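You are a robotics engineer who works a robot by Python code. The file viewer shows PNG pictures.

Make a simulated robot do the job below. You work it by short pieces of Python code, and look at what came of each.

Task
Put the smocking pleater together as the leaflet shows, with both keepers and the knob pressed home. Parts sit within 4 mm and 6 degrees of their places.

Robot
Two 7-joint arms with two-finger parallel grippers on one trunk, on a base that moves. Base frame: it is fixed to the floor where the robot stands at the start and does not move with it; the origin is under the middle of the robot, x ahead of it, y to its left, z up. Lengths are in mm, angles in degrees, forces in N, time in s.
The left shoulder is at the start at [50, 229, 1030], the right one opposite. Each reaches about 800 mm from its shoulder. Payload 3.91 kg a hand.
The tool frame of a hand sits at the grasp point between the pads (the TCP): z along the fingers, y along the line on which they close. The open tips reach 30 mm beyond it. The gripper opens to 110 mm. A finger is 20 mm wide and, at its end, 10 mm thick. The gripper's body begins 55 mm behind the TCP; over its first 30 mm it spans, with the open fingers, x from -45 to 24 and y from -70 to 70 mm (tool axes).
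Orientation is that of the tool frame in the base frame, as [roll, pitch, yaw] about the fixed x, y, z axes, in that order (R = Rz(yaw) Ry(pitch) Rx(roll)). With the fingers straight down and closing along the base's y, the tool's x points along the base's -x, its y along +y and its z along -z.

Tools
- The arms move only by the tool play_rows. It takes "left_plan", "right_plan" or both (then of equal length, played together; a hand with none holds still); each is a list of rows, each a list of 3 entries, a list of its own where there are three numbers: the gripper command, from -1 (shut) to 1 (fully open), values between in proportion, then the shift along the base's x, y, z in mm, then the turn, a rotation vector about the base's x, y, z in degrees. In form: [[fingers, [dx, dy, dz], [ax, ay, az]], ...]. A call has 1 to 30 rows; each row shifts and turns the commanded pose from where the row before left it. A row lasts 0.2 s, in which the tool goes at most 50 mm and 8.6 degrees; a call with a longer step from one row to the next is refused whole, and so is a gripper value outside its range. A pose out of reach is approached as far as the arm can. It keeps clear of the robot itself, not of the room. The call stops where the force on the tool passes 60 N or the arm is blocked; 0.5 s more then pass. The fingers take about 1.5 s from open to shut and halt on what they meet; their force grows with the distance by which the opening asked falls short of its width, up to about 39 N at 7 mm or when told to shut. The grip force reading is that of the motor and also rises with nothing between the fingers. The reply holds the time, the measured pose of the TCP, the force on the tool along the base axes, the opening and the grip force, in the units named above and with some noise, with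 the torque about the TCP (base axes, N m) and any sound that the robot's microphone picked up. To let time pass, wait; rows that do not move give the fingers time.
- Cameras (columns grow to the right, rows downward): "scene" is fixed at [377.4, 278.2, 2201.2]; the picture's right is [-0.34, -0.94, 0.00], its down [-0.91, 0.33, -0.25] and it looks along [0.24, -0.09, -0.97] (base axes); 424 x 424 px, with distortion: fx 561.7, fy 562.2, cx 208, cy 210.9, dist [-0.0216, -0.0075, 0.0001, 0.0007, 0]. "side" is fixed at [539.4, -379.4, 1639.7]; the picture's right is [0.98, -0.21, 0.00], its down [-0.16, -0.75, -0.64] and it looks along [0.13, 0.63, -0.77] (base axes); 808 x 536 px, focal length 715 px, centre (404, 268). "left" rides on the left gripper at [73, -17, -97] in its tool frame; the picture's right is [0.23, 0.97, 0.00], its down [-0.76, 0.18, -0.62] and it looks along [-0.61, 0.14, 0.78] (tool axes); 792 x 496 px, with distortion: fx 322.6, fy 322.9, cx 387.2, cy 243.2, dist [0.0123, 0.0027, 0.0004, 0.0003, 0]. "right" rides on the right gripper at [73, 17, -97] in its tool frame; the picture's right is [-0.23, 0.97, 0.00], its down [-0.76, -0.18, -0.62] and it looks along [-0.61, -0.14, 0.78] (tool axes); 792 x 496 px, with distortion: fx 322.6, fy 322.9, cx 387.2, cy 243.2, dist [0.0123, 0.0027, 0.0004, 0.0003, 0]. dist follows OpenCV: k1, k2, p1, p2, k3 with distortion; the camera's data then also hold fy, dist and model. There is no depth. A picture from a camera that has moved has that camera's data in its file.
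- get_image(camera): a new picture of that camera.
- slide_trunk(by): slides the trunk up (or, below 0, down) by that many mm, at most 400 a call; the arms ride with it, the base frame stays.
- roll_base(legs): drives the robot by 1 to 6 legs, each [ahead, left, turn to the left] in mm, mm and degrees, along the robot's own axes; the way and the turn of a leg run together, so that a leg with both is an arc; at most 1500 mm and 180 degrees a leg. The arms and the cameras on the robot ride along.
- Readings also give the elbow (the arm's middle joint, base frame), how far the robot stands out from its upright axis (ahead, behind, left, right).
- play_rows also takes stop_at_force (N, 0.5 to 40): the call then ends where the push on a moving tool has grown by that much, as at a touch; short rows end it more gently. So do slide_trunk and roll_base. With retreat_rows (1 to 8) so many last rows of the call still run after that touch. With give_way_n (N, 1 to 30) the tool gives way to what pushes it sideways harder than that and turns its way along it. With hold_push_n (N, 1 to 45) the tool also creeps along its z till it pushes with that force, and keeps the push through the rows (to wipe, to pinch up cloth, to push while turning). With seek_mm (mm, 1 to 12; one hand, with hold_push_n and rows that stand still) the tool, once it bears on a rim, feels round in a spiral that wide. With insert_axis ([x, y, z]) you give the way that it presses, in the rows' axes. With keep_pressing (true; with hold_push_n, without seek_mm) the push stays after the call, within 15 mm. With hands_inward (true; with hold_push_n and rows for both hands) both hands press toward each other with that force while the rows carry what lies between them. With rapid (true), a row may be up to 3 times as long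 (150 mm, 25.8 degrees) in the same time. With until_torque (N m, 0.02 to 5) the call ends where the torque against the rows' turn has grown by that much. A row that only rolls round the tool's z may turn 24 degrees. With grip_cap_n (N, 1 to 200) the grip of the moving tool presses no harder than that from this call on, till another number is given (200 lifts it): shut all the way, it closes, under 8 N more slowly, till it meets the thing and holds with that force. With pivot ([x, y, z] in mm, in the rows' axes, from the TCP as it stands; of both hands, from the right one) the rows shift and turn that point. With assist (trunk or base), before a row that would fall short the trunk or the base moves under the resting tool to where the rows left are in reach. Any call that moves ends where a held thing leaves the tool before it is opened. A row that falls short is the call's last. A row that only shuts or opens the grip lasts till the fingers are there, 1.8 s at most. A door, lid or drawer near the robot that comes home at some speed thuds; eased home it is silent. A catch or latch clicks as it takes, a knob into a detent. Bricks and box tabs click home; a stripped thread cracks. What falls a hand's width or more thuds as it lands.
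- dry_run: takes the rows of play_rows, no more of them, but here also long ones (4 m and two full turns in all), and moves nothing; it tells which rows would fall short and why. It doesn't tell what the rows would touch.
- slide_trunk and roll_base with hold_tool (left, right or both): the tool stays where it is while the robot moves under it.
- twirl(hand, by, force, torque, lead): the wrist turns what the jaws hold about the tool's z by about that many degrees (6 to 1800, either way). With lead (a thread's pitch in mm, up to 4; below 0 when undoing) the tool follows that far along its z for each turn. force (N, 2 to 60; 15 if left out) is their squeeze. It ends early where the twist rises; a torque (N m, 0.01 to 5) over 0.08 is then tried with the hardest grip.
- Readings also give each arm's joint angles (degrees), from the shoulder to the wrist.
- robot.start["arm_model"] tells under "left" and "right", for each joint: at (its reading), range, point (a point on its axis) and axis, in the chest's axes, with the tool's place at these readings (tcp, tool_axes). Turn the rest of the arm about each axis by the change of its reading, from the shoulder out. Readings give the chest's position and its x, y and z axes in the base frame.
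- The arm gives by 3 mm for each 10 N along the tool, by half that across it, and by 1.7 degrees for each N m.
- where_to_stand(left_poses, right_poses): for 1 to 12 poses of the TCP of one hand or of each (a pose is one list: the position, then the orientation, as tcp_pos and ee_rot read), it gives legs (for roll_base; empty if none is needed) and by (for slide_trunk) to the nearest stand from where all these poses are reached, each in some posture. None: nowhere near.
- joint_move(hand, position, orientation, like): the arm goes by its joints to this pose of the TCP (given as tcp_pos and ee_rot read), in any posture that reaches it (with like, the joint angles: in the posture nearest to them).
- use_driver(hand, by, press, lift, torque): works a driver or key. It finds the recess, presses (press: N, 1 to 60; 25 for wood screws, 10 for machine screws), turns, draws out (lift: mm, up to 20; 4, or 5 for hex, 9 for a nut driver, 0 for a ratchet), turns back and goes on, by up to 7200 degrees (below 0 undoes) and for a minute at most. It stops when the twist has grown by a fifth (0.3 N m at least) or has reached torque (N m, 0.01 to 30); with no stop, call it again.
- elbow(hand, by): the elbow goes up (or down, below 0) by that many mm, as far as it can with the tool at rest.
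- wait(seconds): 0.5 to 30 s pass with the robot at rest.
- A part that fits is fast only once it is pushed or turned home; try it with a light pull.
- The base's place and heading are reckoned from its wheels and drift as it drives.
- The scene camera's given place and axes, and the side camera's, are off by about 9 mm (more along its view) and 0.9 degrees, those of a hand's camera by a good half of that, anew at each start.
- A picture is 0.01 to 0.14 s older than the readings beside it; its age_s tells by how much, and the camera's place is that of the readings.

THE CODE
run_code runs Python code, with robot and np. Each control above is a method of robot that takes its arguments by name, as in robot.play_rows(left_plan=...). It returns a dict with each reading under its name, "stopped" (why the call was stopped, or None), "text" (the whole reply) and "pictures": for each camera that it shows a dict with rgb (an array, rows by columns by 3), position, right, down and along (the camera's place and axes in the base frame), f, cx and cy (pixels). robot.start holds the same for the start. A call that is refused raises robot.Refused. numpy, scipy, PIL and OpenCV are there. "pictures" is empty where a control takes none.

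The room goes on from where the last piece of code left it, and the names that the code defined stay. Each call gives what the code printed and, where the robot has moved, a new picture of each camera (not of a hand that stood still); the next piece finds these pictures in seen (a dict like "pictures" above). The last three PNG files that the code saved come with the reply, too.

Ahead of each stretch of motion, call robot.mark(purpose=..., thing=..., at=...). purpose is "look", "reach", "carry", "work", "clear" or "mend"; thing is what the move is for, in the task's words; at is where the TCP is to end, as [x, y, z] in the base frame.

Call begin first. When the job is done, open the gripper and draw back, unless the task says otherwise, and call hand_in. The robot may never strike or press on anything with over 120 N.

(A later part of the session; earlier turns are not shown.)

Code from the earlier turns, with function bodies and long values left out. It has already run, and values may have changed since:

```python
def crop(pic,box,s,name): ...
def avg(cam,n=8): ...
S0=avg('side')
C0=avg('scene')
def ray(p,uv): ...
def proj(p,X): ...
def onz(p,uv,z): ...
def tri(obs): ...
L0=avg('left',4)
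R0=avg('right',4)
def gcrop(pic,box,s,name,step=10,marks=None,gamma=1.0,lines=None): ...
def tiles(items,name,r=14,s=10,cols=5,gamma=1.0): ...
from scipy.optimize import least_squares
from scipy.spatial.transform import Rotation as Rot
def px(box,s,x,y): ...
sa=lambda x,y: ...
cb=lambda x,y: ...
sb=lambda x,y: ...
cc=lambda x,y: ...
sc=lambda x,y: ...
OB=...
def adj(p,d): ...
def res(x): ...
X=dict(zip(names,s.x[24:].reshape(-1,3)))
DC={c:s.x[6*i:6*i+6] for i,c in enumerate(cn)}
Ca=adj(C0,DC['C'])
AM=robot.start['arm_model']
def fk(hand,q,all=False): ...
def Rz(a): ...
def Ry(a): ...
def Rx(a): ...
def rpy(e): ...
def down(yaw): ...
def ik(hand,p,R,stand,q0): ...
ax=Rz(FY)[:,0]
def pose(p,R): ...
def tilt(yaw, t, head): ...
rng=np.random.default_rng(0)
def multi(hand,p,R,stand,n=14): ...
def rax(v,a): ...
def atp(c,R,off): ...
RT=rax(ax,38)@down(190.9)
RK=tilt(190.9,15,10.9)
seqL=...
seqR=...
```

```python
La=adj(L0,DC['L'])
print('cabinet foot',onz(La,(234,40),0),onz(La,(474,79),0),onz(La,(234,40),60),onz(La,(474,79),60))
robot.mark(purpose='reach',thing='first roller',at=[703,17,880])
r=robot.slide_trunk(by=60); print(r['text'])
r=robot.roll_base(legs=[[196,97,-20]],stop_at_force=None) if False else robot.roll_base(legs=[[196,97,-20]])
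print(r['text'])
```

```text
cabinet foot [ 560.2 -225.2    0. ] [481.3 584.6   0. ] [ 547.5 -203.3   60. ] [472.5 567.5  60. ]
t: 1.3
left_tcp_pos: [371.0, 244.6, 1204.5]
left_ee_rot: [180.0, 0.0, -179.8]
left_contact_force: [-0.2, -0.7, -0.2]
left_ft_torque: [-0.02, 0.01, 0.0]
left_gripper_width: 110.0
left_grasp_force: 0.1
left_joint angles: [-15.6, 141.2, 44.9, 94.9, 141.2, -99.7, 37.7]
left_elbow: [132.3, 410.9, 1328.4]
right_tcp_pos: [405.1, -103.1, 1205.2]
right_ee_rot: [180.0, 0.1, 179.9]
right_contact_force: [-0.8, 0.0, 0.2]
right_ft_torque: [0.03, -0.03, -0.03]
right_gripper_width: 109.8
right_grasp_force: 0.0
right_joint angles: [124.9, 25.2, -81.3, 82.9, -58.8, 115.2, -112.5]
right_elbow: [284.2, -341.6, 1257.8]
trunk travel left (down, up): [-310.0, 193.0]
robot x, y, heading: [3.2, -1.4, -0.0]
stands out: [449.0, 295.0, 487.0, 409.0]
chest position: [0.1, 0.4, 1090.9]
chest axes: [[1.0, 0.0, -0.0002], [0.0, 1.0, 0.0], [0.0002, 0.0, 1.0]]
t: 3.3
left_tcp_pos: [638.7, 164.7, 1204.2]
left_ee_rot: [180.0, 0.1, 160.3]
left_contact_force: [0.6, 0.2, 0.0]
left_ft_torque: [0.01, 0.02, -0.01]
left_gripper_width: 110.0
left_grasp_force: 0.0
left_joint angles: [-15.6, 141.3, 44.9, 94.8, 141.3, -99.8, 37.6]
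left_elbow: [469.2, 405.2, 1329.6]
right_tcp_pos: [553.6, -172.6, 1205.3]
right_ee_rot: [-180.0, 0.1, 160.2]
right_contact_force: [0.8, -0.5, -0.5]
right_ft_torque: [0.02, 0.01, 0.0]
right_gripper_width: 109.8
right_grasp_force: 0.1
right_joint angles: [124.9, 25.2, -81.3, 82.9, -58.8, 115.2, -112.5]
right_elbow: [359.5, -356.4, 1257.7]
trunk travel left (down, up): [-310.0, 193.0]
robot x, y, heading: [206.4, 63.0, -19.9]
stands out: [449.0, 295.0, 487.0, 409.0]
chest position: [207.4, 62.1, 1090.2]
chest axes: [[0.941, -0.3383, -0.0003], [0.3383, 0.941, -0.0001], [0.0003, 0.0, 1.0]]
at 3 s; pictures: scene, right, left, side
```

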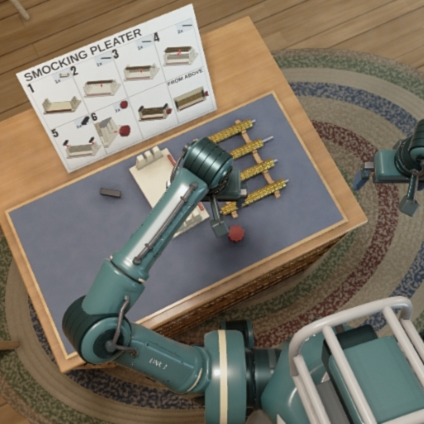

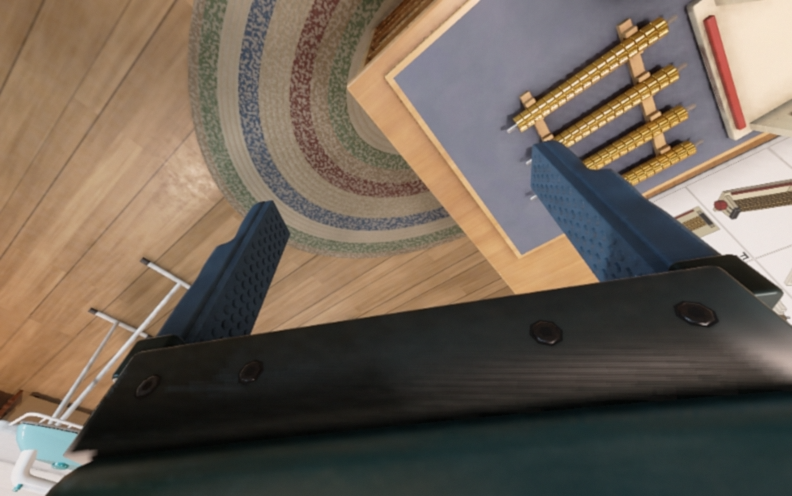

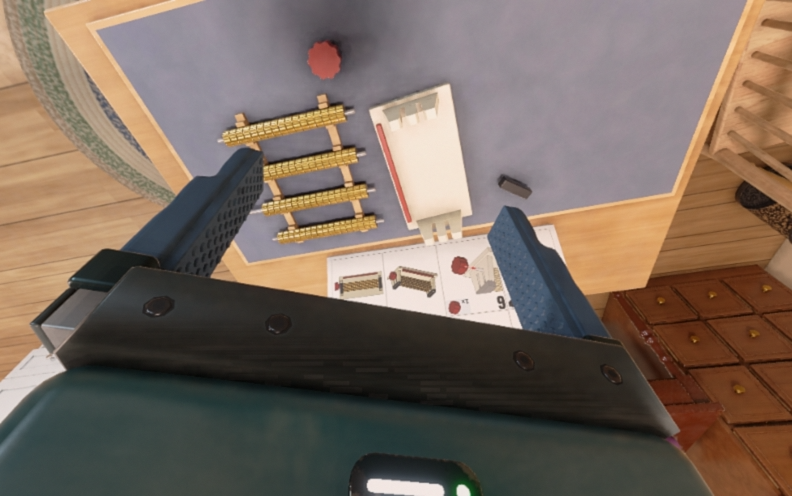

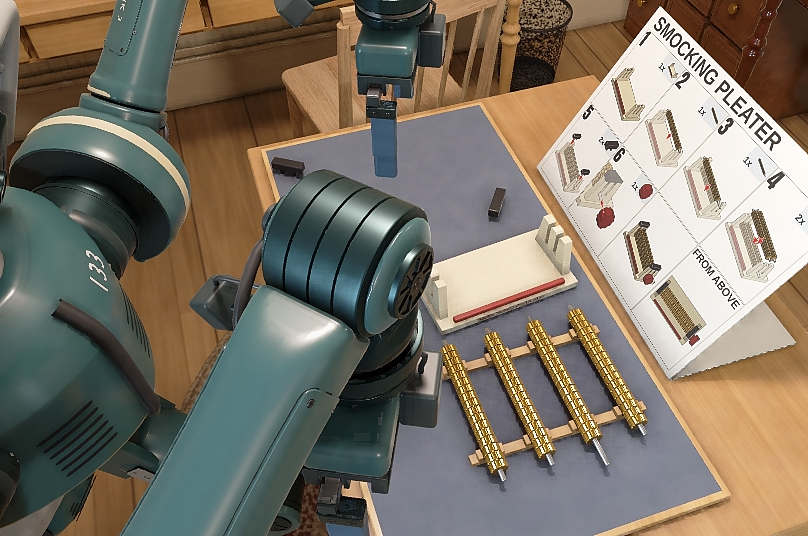

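```python
def snap(cam,n=5):
    ims=[];ps=[];Rs=[];cp=[];cR=[];ws=[]
    for i in range(n):
        r=robot.get_image(camera=cam); p=r['pictures'][cam]; ims.append(p['rgb'].astype(float))
        cp.append(p['position']);cR.append(np.array([p['right'],p['down'],p['along']]).T)
        if cam+'_tcp_pos' in r:
            ps.append(r[cam+'_tcp_pos']);Rs.append(rpy(r[cam+'_ee_rot']));ws.append(r[cam+'_gripper_width'])
    q=dict(p); q['rgb']=np.clip(np.mean(ims,0)+.5,0,255).astype(np.uint8); q['cam']=cam
    q['position']=np.mean(cp,0);Rm=Rot.from_matrix(np.array(cR)).mean().as_matrix()
    q['right'],q['down'],q['along']=Rm.T
    q['spread']=np.std(cp,0)
    if ps: q['tcp']=np.mean(ps,0);q['R']=Rot.from_matrix(np.array(Rs)).mean().as_matrix();q['w']=np.mean(ws)
    return q
V={}
V['L1']=snap('left');V['R1']=snap('right');V['S1']=snap('side');V['C1']=snap('scene')
r0=robot.get_image(camera='left');print(r0.keys(),r0['text'])
for k in('L1','R1'):
    v=V[k];print({a:b for a,b in v.items() if a!='rgb'})
gcrop(V['L1'],(350,70,550,255),7,'a.png')
gcrop(V['L1'],(205,35,395,255),6,'b.png')
gcrop(V['R1'],(495,0,792,215),5,'c.png')
```

```text
dict_keys(['stopped', 'text', 'taken', 'pictures']) taken
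{'position': array([ 565.2,  173.6, 1300.4]), 'right': array([ 0.1,  1. , -0. ]), 'down': array([ 0.8, -0.1,  0.6]), 'along': array([ 0.6, -0.1, -0.8]), 'f': 322.6, 'cx': 387.2, 'cy': 243.2, 'fy': 322.9, 'dist': array([0., 0., 0., 0., 0.]), 'model': 'radial', 'age_s': 0.035, 'cam': 'left', 'spread': array([0., 0., 0.])}
{'position': array([ 490.4, -130.8, 1300.6]), 'right': array([0.5, 0.8, 0. ]), 'down': array([ 0.7, -0.4,  0.6]), 'along': array([ 0.5, -0.3, -0.8]), 'f': 322.6, 'cx': 387.2, 'cy': 243.2, 'fy': 322.9, 'dist': array([0., 0., 0., 0., 0.]), 'model': 'radial', 'age_s': 0.03, 'cam': 'right', 'spread': array([0., 0., 0.])}
at 3 s; pictures: a.png, b.png, c.png
```

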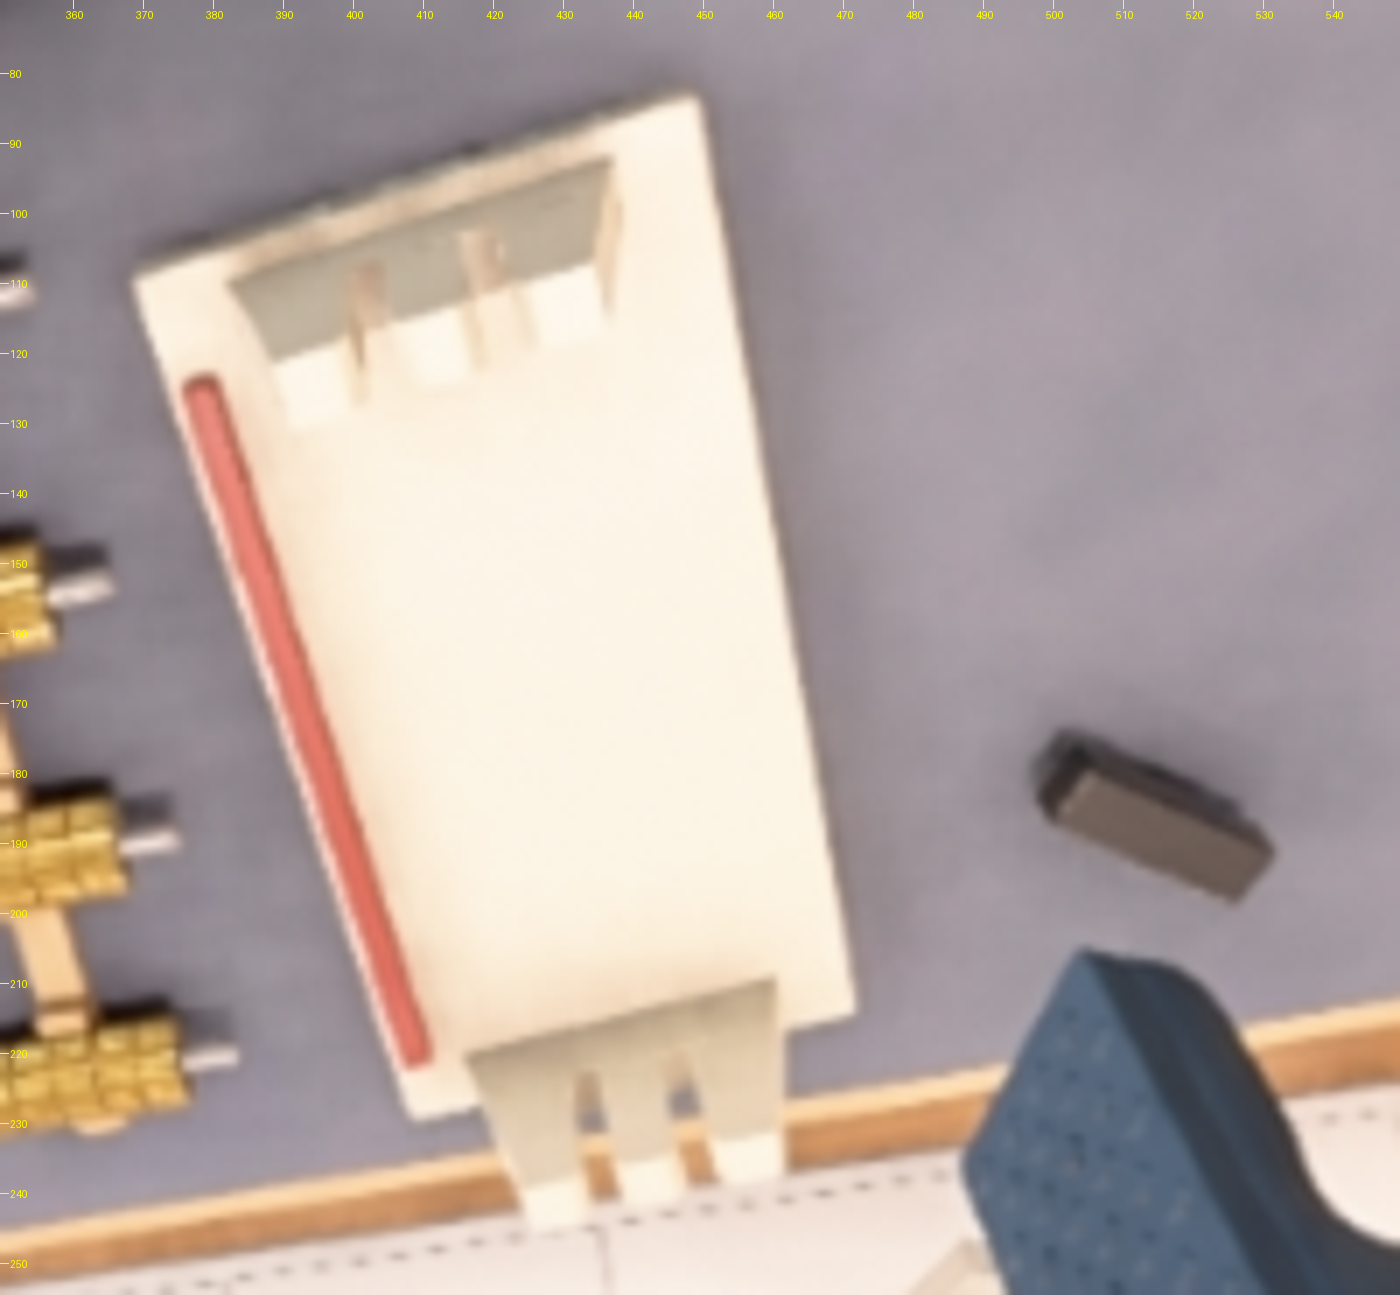

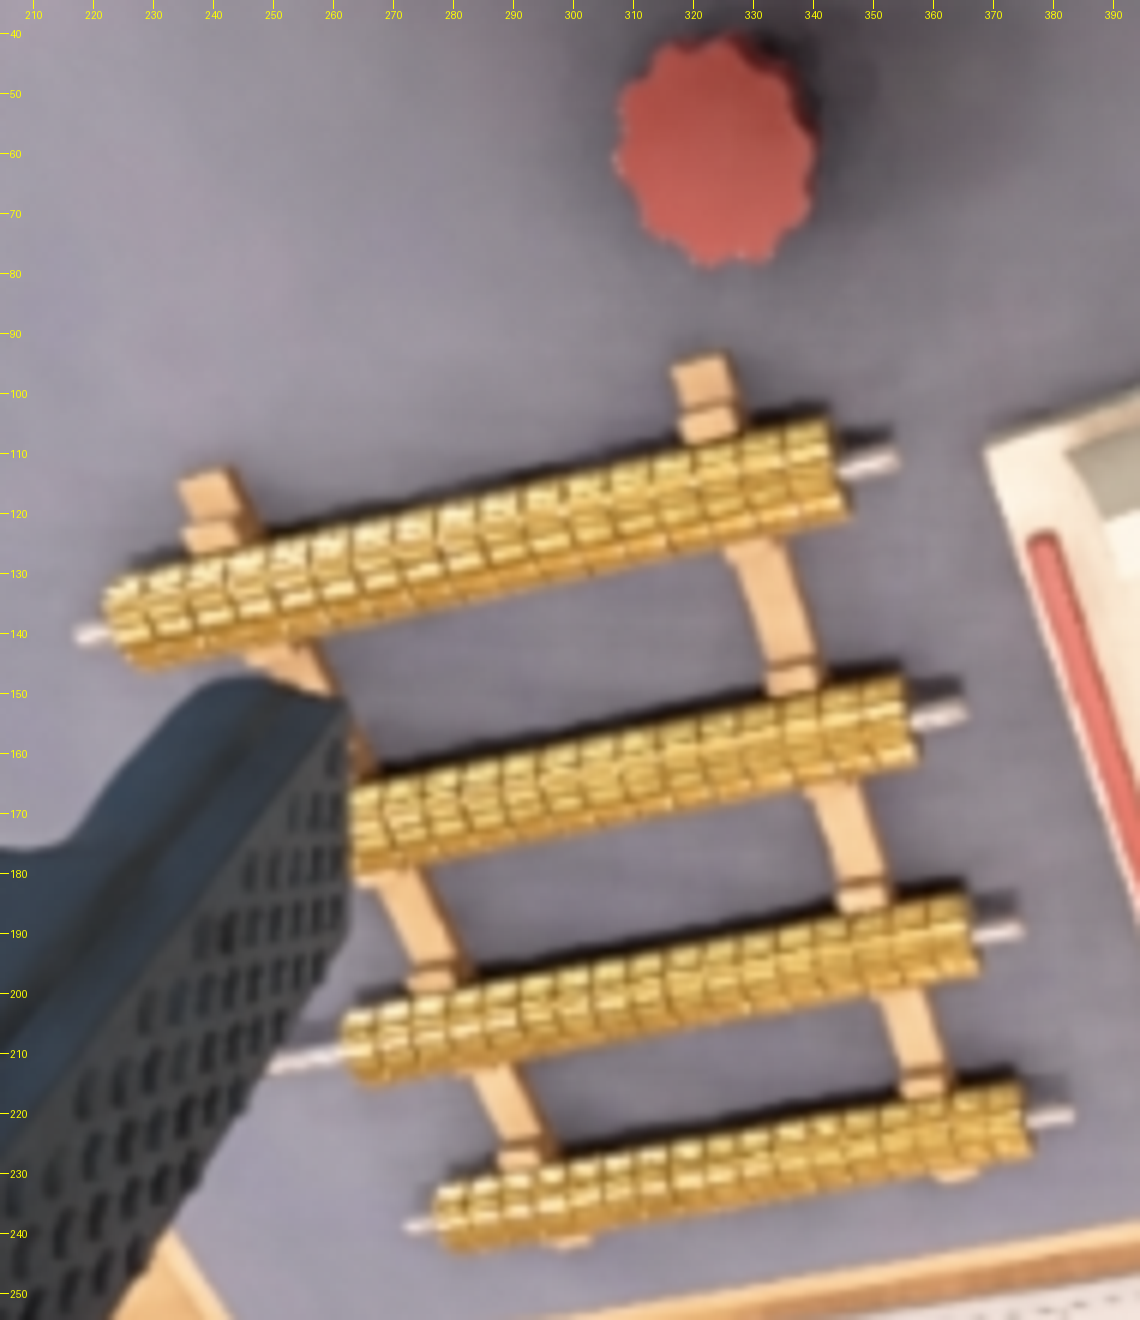

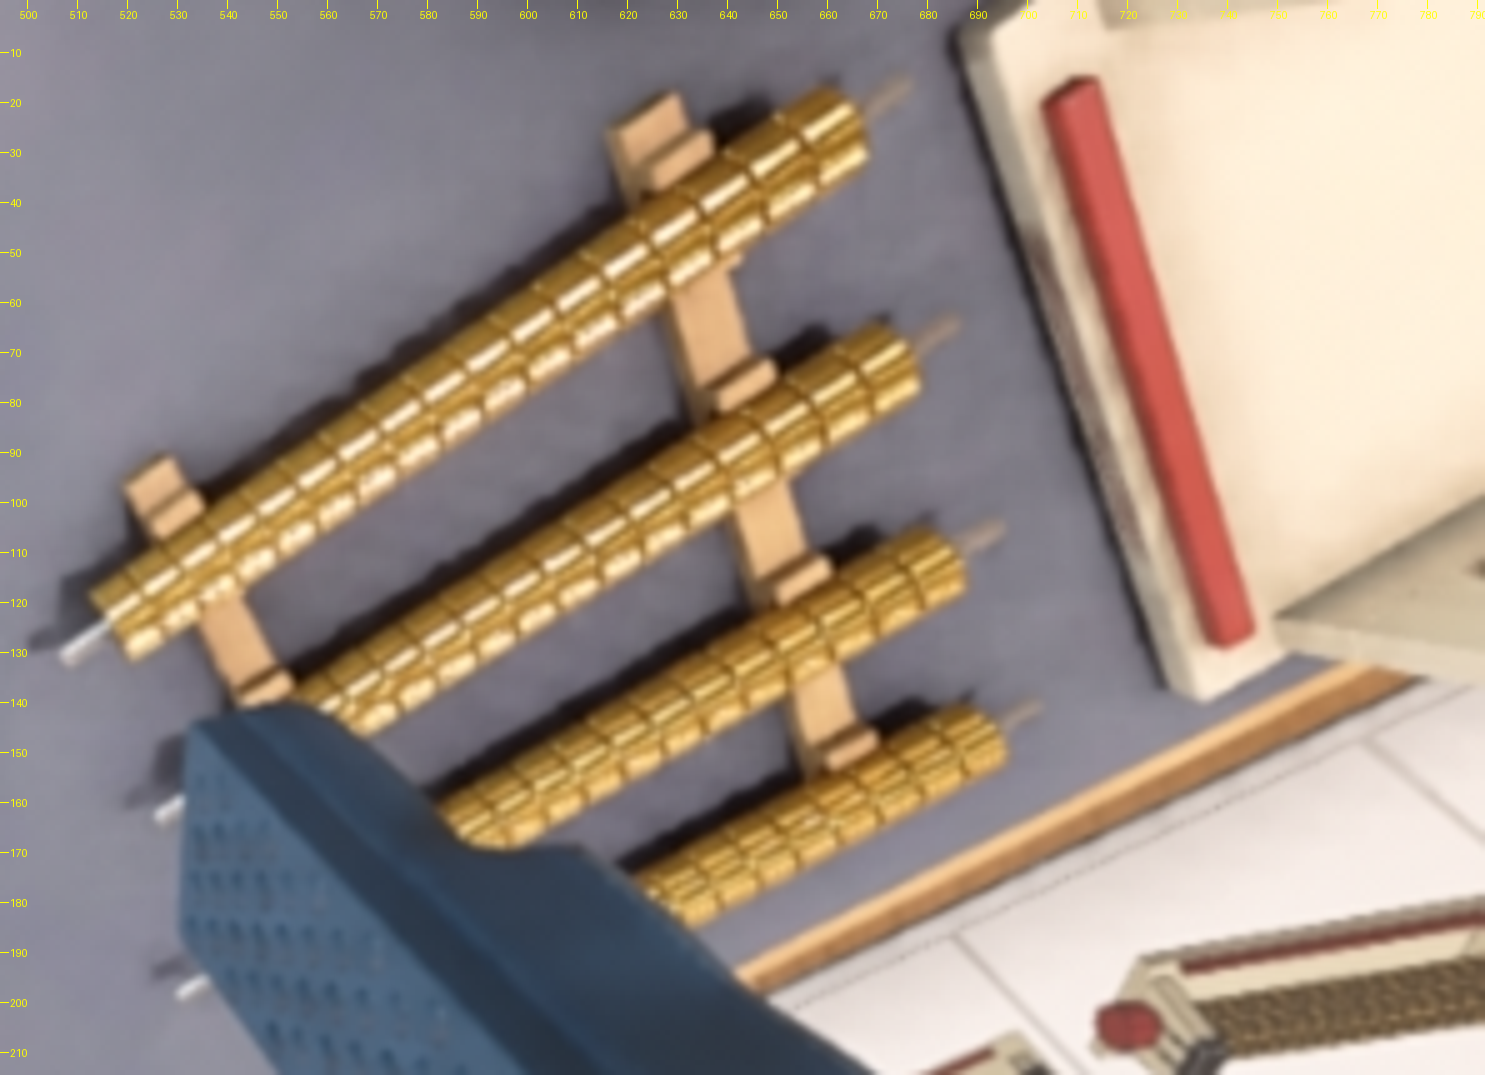

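```python
np.set_printoptions(precision=2,suppress=True,linewidth=160)
for i in range(3):
    p=robot.get_image(camera='left')['pictures']['left'];print(p['position'],np.array2string(np.r_[p['right'],p['along']],precision=4))
print(seen['left']['position'],r['left_tcp_pos'],r['left_ee_rot'])
d=robot.dry_run(left_plan=[[1,[0,0,0],[0,0,0]]]);print(d)
for h in('left','right'):
    p=robot.start['pictures'][h];Rt=rpy(robot.start[h+'_ee_rot']);Rc=np.array([p['right'],p['down'],p['along']]).T
    print(h,Rt.T@(p['position']-np.array(robot.start[h+'_tcp_pos'])));print(np.array2string((Rt.T@Rc).T,precision=4))
    T,Rt2=fk(h,robot.start[h+'_joint angles']);print(Rt2.T@(p['position']-T-np.array(robot.start['chest position'])))
L1=V['L1'];R1=V['R1']
tiles([(L1,(96,30)),(L1,(246,261)),(L1,(672,193)),(R1,(393,76)),(R1,(522,253)),
 (L1,(262,151)),(L1,(262,190)),(L1,(504,205)),(L1,(487,236)),(L1,(247,147)),
 (R1,(532,144)),(R1,(530,188)),(R1,(273,201)),(R1,(289,234)),(R1,(550,140))],'a.png')
```

```text
[ 565.2  173.6 1300.4] [ 0.1166  0.9932 -0.0002  0.6193 -0.0729 -0.7818]
[ 565.2  173.6 1300.4] [ 0.1166  0.9932 -0.0002  0.6193 -0.0729 -0.7818]
[ 565.2  173.6 1300.4] [ 0.1166  0.9932 -0.0002  0.6193 -0.0729 -0.7818]
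[ 565.2  173.6 1300.4] [638.7, 164.7, 1204.2] [180.0, 0.1, 160.3]
{'stopped': None, 'text': 'every row is in reach', 'every row is in reach': '', 'pictures': {}}
left [ 72.43 -18.17 -98.9 ]
[[ 0.2256  0.9743  0.0001]
 [-0.7618  0.1764 -0.6233]
 [-0.6071  0.1405  0.7821]]
[ 72.67 -16.26 -97.78]
right [ 71.86  15.77 -97.13]
[[-0.2253  0.9743  0.0013]
 [-0.764  -0.1759 -0.6208]
 [-0.6046 -0.1407  0.784 ]]
[ 72.04  16.85 -97.2 ]
at 3 s; pictures: scene, side, a.png
```

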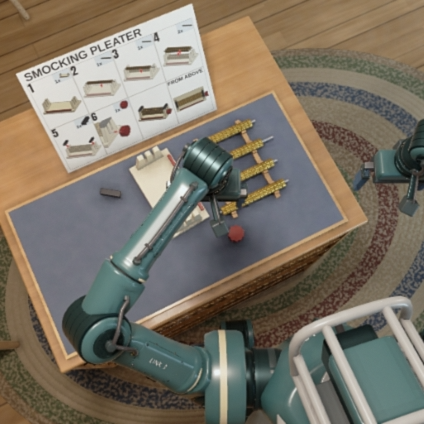

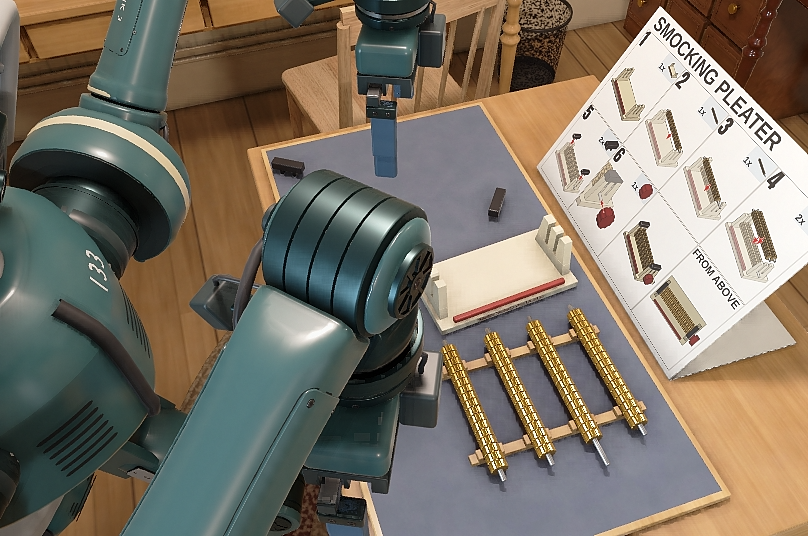

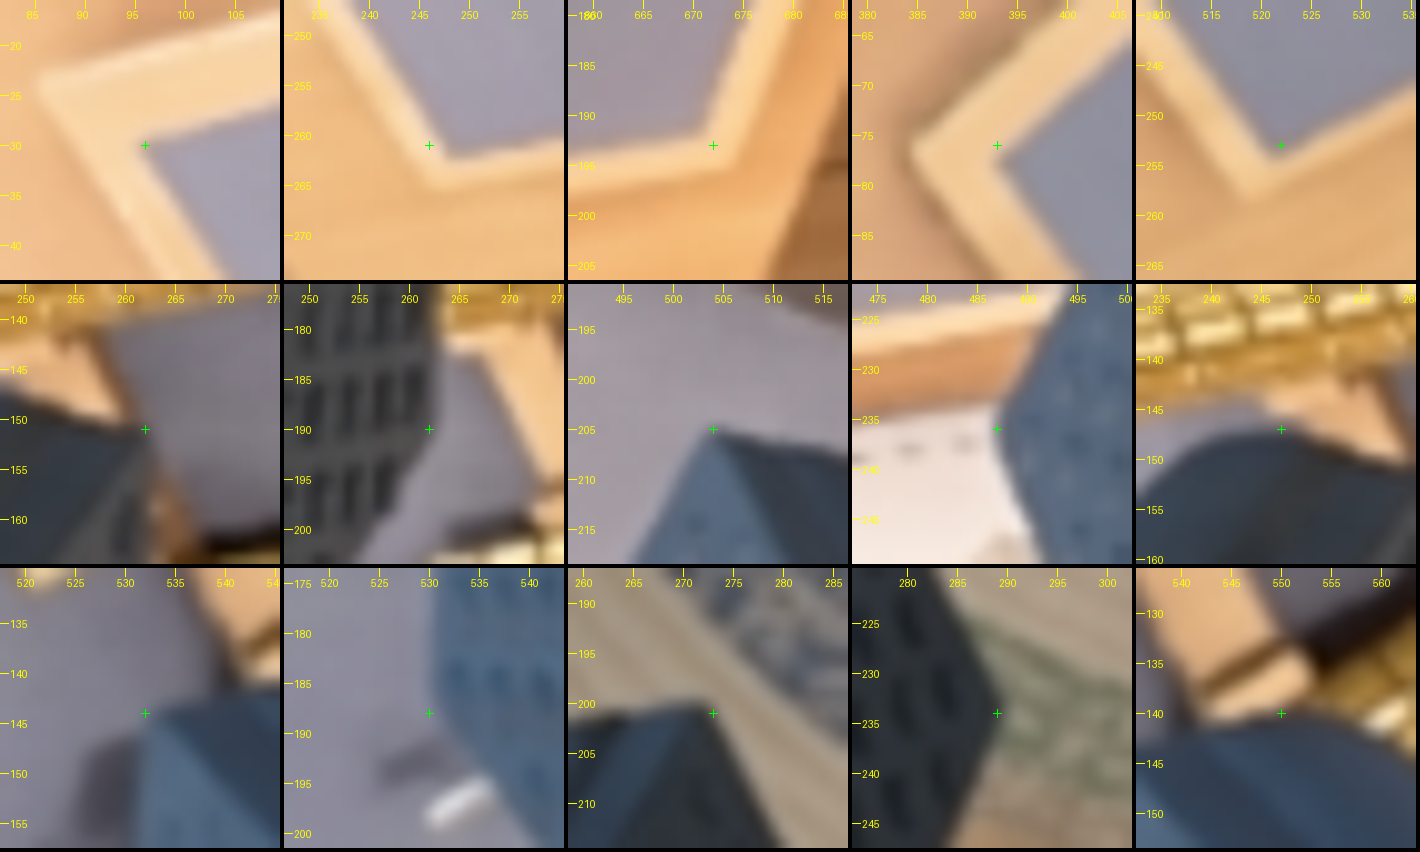

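```python
def mount(h):
    sg=1 if h=='left' else -1
    rt=np.array([sg*.2265,.974,0]);rt/=np.linalg.norm(rt)
    al=np.array([-.974*.6226,sg*.2265*.6226,.7826]);al/=np.linalg.norm(al)
    return np.array([72.7,-sg*16.9,-97.2]),np.array([rt,np.cross(al,rt),al]).T
MT={h:list(mount(h)) for h in('left','right')}
def Rc(p): return np.array([p['right'],p['down'],p['along']]).T
def toolpose(p,h):
    U,_,Wt=np.linalg.svd(Rc(p));R=U@Wt@MT[h][1].T
    return np.array(p['position'])-R@MT[h][0],R
def setcam(p,pos,R):
    q=dict(p);q['position']=pos;q['right'],q['down'],q['along']=R.T;return q
def handcam(p,h,d):   # d: shift in the tool frame, turn in the tool frame
    T,R=toolpose(p,h)
    return setcam(p,T+R@(MT[h][0]+d[:3]),R@Rot.from_rotvec(np.radians(d[3:6])).as_matrix()@MT[h][1])
def fproj(p,X):
    c=(np.atleast_2d(X)-p['position'])@Rc(p);x=c[:,0]/c[:,2];y=c[:,1]/c[:,2]
    k1,k2,p1,p2,k3=p.get('dist',np.zeros(5));r2=x*x+y*y;g=1+k1*r2+k2*r2*r2
    return np.stack([p['f']*(x*g+2*p1*x*y+p2*(r2+2*x*x))+p['cx'],p.get('fy',p['f'])*(y*g+p1*(r2+2*y*y)+2*p2*x*y)+p['cy']],1)
proj=fproj
S0['cam']='side';C0['cam']='scene';L0['cam']='left';R0['cam']='right'
V.update(S=S0,C=C0,L=L0,R=R0)
la=lambda x,y:px((350,70),7,x,y);lb=lambda x,y:px((205,35),6,x,y);rc=lambda x,y:px((495,0),5,x,y)
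for n in('TL','BL','BR'):OB.pop(n,None)
def add(view,**kw):
    for n,uv in kw.items(): OB.setdefault(n,{})[view]=uv
add('L1',mNR=(95.2,29.8),mFR=(247.8,262.4),mFL=(671.2,192.1),fNF=la(132,279),fNB=la(699,94),fFB=la(856,1012),fFF=la(411,1121),
 cNobF=la(228,285),cNobB=la(613,156),cNotF=la(273,364),cNotB=la(594,261),cFibF=la(465,1055),cFibB=la(777,975),cFitF=la(520,1189),cFitB=la(783,1130),cFotF=la(530,1232),cFotB=la(785,1172),
 r1a=lb(897,459),r1b=lb(78,637),r2a=lb(966,711),r3a=lb(1022,930),r4a=lb(1074,1114),r4b=lb(405,1227),knob=lb(713,159),k1=la(1162,838))
add('R1',mNR=(392.6,77.4),mFR=(521.7,254.1),fFF=rc(1203,702),r1a=rc(910,86),r1b=rc(66,657),r2a=rc(959,321),r2b=rc(159,816),r3a=rc(1003,526),r3b=rc(181,994),r4a=rc(1041,705))
add('S',cNobF=sa(322,958),cNibF=sa(385,935),cNotF=sa(308,707),cNitF=sa(372,685),cNotB=sa(160,458),cNitB=sa(226,437),cFibF=sa(1298,606),cFobF=sa(1352,588),cFibB=sa(1082,314),cFitF=sa(1315,353),cFotF=sa(1376,333),cFitB=sa(1150,131),cFotB=sa(1208,112))
FING={'L1':{(1,-1):(262.5,151),(-1,-1):(263,190),(1,1):(503.8,204.8),(-1,1):(486.5,236)},'R1':{(1,1):(532,143.8),(-1,1):(530,188),(1,-1):(272.7,199.6),(-1,-1):(289.3,233.8)}}
# parameter sets: name -> (start, prior sigma)
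PAR={'fx':(789,99),'fy':(209,99),'fyaw':(10.9,9),'pl':(105.5,9),'pw':(55,9),'pz':(851,9),'ci':(89,9),'co':(101,9),'cz':(910,9),'cv':(-3,9),'wt':(28,9),'wb':(36,9),'hw':(10,1),'zt':(30,.7),'dx':(0,4),'dy':(0,4),'dyaw':(0,.4),'sv':(10.5,5),'sz':(873,9)}
def fpt(g,u,v,z): return np.array([g['fx'],g['fy'],0])+Rz(g['fyaw'])@np.array([u,v,z])
def model(n,g):
    if n[0]=='f' and len(n)==3: return fpt(g,g['pl']*(1 if n[1]=='F' else -1),g['pw']*(1 if n[2]=='B' else -1),g['pz'])
    if n[0]=='c' and len(n)==5: return fpt(g,g['c'+n[2]]*(1 if n[1]=='F' else -1),g['cv']+g['w'+n[3]]*(1 if n[4]=='B' else -1),g['cz'] if n[3]=='t' else g['pz'])
    if n[0]=='s' and len(n)==4: return fpt(g,g['c'+n[2]]*(1 if n[1]=='F' else -1),g['cv']+g['sv']*(1 if n[3]=='B' else -1),g['sz'])
    return None
for n in('pF1','pF2','pF3','pN1','pN2','pN3'):OB.pop(n,None)
GROUPS=[['mNL','mFL','mFR','mNR'],['r1a','r1b','r2a','r2b','r3a','r3b','r4a','r4b']]
SOL={'g':{k:v[0] for k,v in PAR.items()},'d':{c:np.zeros(6) for c in('scene','side','left','right')},'X':dict(X)}
def cam(v,sol=None):
    sol=sol or SOL;p=V[v] if isinstance(v,str) else v;h=p['cam']
    if h in('scene','side'): return adj(p,sol['d'][h])
    q=handcam(p,h,sol['d'][h])
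    if v in('L','R') if isinstance(v,str) else False:
        g=sol['g'];Q=Rz(g['dyaw']);q=setcam(q,Q@q['position']+[g['dx'],g['dy'],0],Q@Rc(q))
    return q
def BA(show=True):
    global SOL
    gk=list(PAR);dk=list(SOL['d']);g0={k:SOL['g'].get(k,PAR[k][0]) for k in gk}
    free=[n for n in OB if model(n,g0) is None and len(OB[n])>1]
    X0=[SOL['X'][n] if n in SOL['X'] else tri([(cam(v),uv) for v,uv in OB[n].items()])[0] for n in free]
    x0=np.r_[[g0[k] for k in gk],np.ravel([SOL['d'][c] for c in dk]),np.ravel(X0)]
    views=sorted({v for n in OB for v in OB[n]}|set(FING))
    def unpack(x):
        n=len(gk);return {'g':dict(zip(gk,x[:n])),'d':dict(zip(dk,x[n:n+24].reshape(4,6))),'X':dict(zip(free,x[n+24:].reshape(-1,3)))}
    def f(x,rep=None):
        s=unpack(x);g=s['g'];r=[];Pt={n:(s['X'][n] if n in s['X'] else model(n,g)) for n in OB}
        for v in views:
            c=cam(v,s);ns=[n for n in OB if v in OB[n] and Pt[n] is not None]
            if ns:
                e=fproj(c,np.array([Pt[n] for n in ns]))-np.array([OB[n][v] for n in ns]);r.append(e.ravel()/SIG.get(v,.4))
                if rep is not None: rep+=[(v,n,ee) for n,ee in zip(ns,e)]
            if v in FING:
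                T,R=toolpose(V[v],V[v]['cam'])
                e=fproj(c,np.array([T+R@[a*g['hw'],b*55,g['zt']] for a,b in FING[v]]))-np.array(list(FING[v].values()));r.append(e.ravel()/1.)
                if rep is not None: rep+=[(v,str(n),ee) for n,ee in zip(FING[v],e)]
        for c in dk:
            k=1 if c in('scene','side') else .55
            r+= [s['d'][c][:3]/(6*k),s['d'][c][3:]/(.55*k)]
        r.append([(g[k]-PAR[k][0])/PAR[k][1] for k in gk])
        for G in GROUPS:
            z=np.array([s['X'][n][2] for n in G]);r.append((z-z.mean())/.2)
        return np.concatenate(r)
    s=least_squares(f,x0,loss='soft_l1',f_scale=2);SOL=unpack(s.x)
    sd_=np.sqrt(np.diag(np.linalg.pinv(s.jac.T@s.jac)))
    if show:
        print('cost',round(s.cost,1),len(s.fun));print({k:(round(float(v),2),round(float(e),2)) for (k,v),e in zip(SOL['g'].items(),sd_)})
        for i,c in enumerate(dk):print(c,SOL['d'][c],'+-',sd_[len(gk)+6*i:len(gk)+6*i+6])
        for n in free:print(n,SOL['X'][n],end='; ')
        rep=[];f(s.x,rep);print('\nworst',[(v,n,np.round(e,1).tolist()) for v,n,e in sorted(rep,key=lambda t:-np.linalg.norm(t[2]))[:10]])
SIG={}
BA()
```

```text
cost 58.4 251
{'fx': (783.58, 1.05), 'fy': (207.68, 0.77), 'fyaw': (11.07, 0.14), 'pl': (104.84, 0.38), 'pw': (54.97, 0.28), 'pz': (851.22, 1.73), 'ci': (88.42, 0.35), 'co': (99.87, 0.37), 'cz': (909.15, 1.57), 'cv': (0.16, 0.27), 'wt': (28.45, 0.2), 'wb': (37.72, 0.25), 'hw': (9.63, 0.18), 'zt': (29.87, 0.67), 'dx': (-1.19, 0.91), 'dy': (0.76, 1.13), 'dyaw': (0.11, 0.08), 'sv': (10.5, 5.0), 'sz': (873.0, 9.0)}
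scene [ 3.97 -4.71 -3.89 -0.8   0.4  -0.42] +- [4.88 4.9  3.65 0.21 0.21 0.14]
side [-1.5  -6.1  -3.6  -0.26  0.7  -0.02] +- [2.14 2.02 2.27 0.11 0.12 0.13]
left [ 2.29  0.3  -3.17  0.21 -0.14 -0.58] +- [0.45 0.4  0.84 0.09 0.12 0.12]
right [-3.53 -5.92  3.96  0.03  0.24 -0.01] +- [0.42 0.39 0.84 0.1  0.13 0.12]
mNL [493.44 561.94 837.28]; mFL [875.82 601.52 837.26]; mFR [ 953.7  -141.04  837.26]; mNR [ 571.75 -181.27  837.23]; r1a [689.43 114.16 856.67]; r1b [709.18 -83.84 856.79]; r2a [748.67 120.6  856.67]; r2b [768.71 -77.5  856.75]; r3a [808.51 126.94 856.71]; r3b [830.44 -90.81 856.73]; r4a [868.29 133.32 856.68]; r4b [888.21 -64.88 856.78]; knob [626.75  88.48 861.85]; k1 [829.29 343.39 861.62]; k2 [526.87 496.63 862.2 ]; 
worst [('S', 'r4a', [0.1, -1.3]), ('S', 'r2a', [0.1, -1.2]), ('S', 'r1a', [0.4, -1.1]), ('L', 'fNB', [-0.9, 0.2]), ('S', 'r3a', [0.2, -0.9]), ('L1', 'cNobF', [-0.1, -0.8]), ('R1', '(1, -1)', [-0.8, 0.2]), ('R1', 'mFR', [-0.7, 0.2]), ('R1', 'fFF', [0.7, 0.2]), ('L1', 'cNotB', [0.7, 0.2])]
at 3 s; pictures: none, as the robot has not moved
```

```python
STAND=(207.4,62.1,-19.85,1090.2)
def world(hand,q):
    T,R,pts=fk(hand,q,True);Rb=Rz(STAND[2]);o=np.array([STAND[0],STAND[1],STAND[3]])
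    return Rb@T+o,Rb@R,[Rb@p+o for p in pts]
qa=np.array(r['left_joint angles'])
qb,e,el=ik('left',[699,15,1000],down(95.7),STAND,np.array([110,35,-110,97,101,-75,0.]));print(qb,e,el)
for t in np.linspace(0,1,9):
    T,R,pts=world('left',qa+(qb-qa)*t);print(round(t,2),T,R[:,2],pts[3])
q,e,el=ik('right',[565,-170,1050],down(205),STAND,np.array(r['right_joint angles']));print(q,e,el)
```

```text
[ 114.41   30.18 -105.58   92.03  110.87  -86.72   -6.09] 0.00015191859001079472 [ 619.4   304.78 1199.97]
0.0 [ 638.67  164.62 1204.57] [ 0. -0. -1.] [ 470.56  404.94 1327.89]
0.12 [ 666.46  277.22 1205.5 ] [ 0.07 -0.19 -0.98] [ 428.83  481.77 1285.67]
0.25 [ 680.96  351.95 1160.92] [ 0.08 -0.38 -0.92] [ 411.8   532.93 1216.5 ]
0.38 [ 699.15  363.31 1093.41] [ 0.03 -0.55 -0.84] [ 427.03  551.94 1140.96]
0.5 [ 719.94  311.35 1035.08] [-0.08 -0.64 -0.76] [ 471.16  538.21 1081.69]
0.62 [ 729.74  219.72 1003.84] [-0.21 -0.63 -0.75] [ 530.81  496.95 1056.31]
0.75 [720.41 122.63 995.11] [-0.29 -0.5  -0.82] [ 586.89  437.44 1072.19]
0.88 [702.34  49.4  994.62] [-0.23 -0.27 -0.93] [ 620.73  370.29 1124.82]
1.0 [ 699.   15. 1000.] [ 0. -0. -1.] [ 619.4   304.78 1199.97]
[ 113.72   31.27  -91.76  101.7   -67.95   96.14 -153.52] 0.0008193607949894163 [ 365.24 -391.24 1200.42]
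at 3 s; pictures: none, as the robot has not moved
```

```python
robot.mark(purpose='reach',thing='first roller',at=[699,15,881])
try:
    r=robot.joint_move(hand='left',position=[699,15,1000],orientation=[180,0,95.7],like=[float(x) for x in qb]);print(r['text'])
except robot.Refused as e: print('refused',e)
```

```text
t: 10.1
left_tcp_pos: [700.1, 14.2, 1001.2]
left_ee_rot: [-179.8, -0.2, 95.5]
left_contact_force: [0.1, -1.1, -0.5]
left_ft_torque: [0.0, -0.01, -0.01]
left_gripper_width: 110.0
left_grasp_force: 0.0
left_joint angles: [116.0, 29.6, -107.7, 91.9, 112.5, -85.5, -6.7]
left_elbow: [618.3, 304.3, 1205.0]
right_tcp_pos: [553.7, -172.7, 1205.5]
right_ee_rot: [-180.0, 0.1, 160.2]
right_contact_force: [-0.3, 0.3, 0.4]
right_ft_torque: [0.01, -0.03, 0.01]
right_gripper_width: 109.8
right_grasp_force: 0.0
right_joint angles: [125.1, 25.2, -81.5, 82.8, -58.6, 115.1, -112.6]
right_elbow: [359.5, -356.4, 1257.7]
trunk travel left (down, up): [-310.0, 193.0]
robot x, y, heading: [206.9, 63.1, -19.9]
stands out: [546.0, 295.0, 434.0, 409.0]
chest position: [207.7, 62.1, 1089.7]
chest axes: [[0.9409, -0.3386, 0.0], [0.3386, 0.9409, 0.0], [0.0, -0.0001, 1.0]]
at 10 s; pictures: scene, left, side
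```

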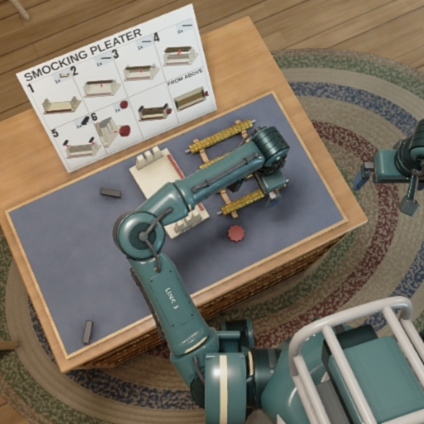

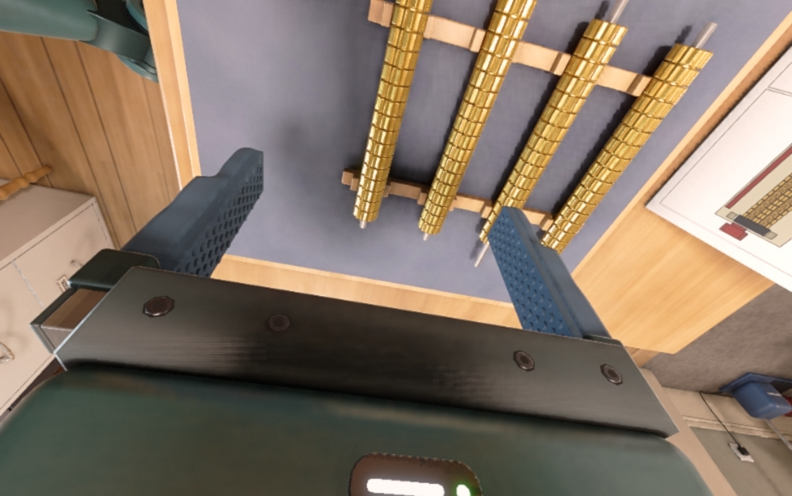

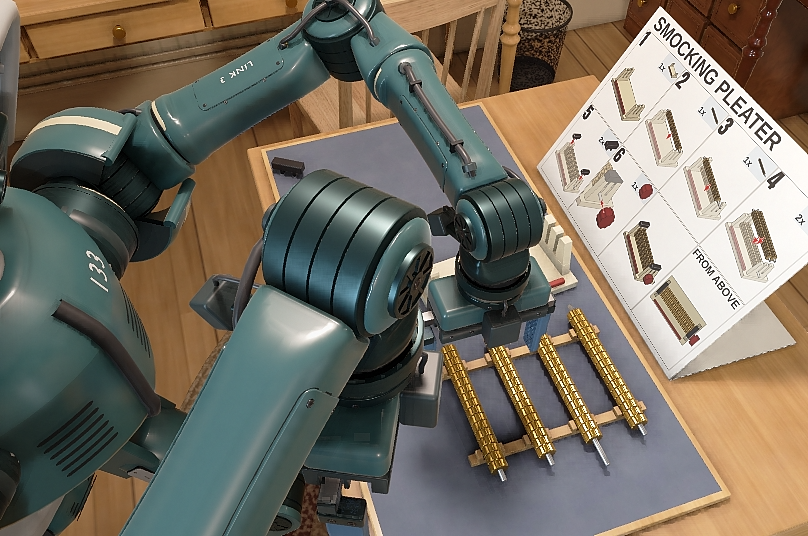

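```python
V['L2']=snap('left');c=cam('L2');print(toolpose(V['L2'],'left')[0],Rot.from_matrix(toolpose(V['L2'],'left')[1]).as_euler('xyz',degrees=True))
ns=['r1b','r2b','r3b','r3a','r4a']
uv=fproj(c,np.array([SOL['X'][n] for n in ns]));print(uv)
tiles([(V['L2'],u) for u in uv],'a.png',r=14,s=10)
gcrop(V['L2'],(330,0,730,280),4,'b.png',step=20)
gcrop(V['L2'],(640,50,792,290),5,'c.png',step=20)
```

```text
[698.9   13.63 999.1 ] [-179.76   -0.03   95.67]
[[362.64 225.07]
 [424.84 237.2 ]
 [475.93 263.46]
 [626.86  -4.77]
 [714.57  22.06]]
at 10 s; pictures: a.png, b.png, c.png
```

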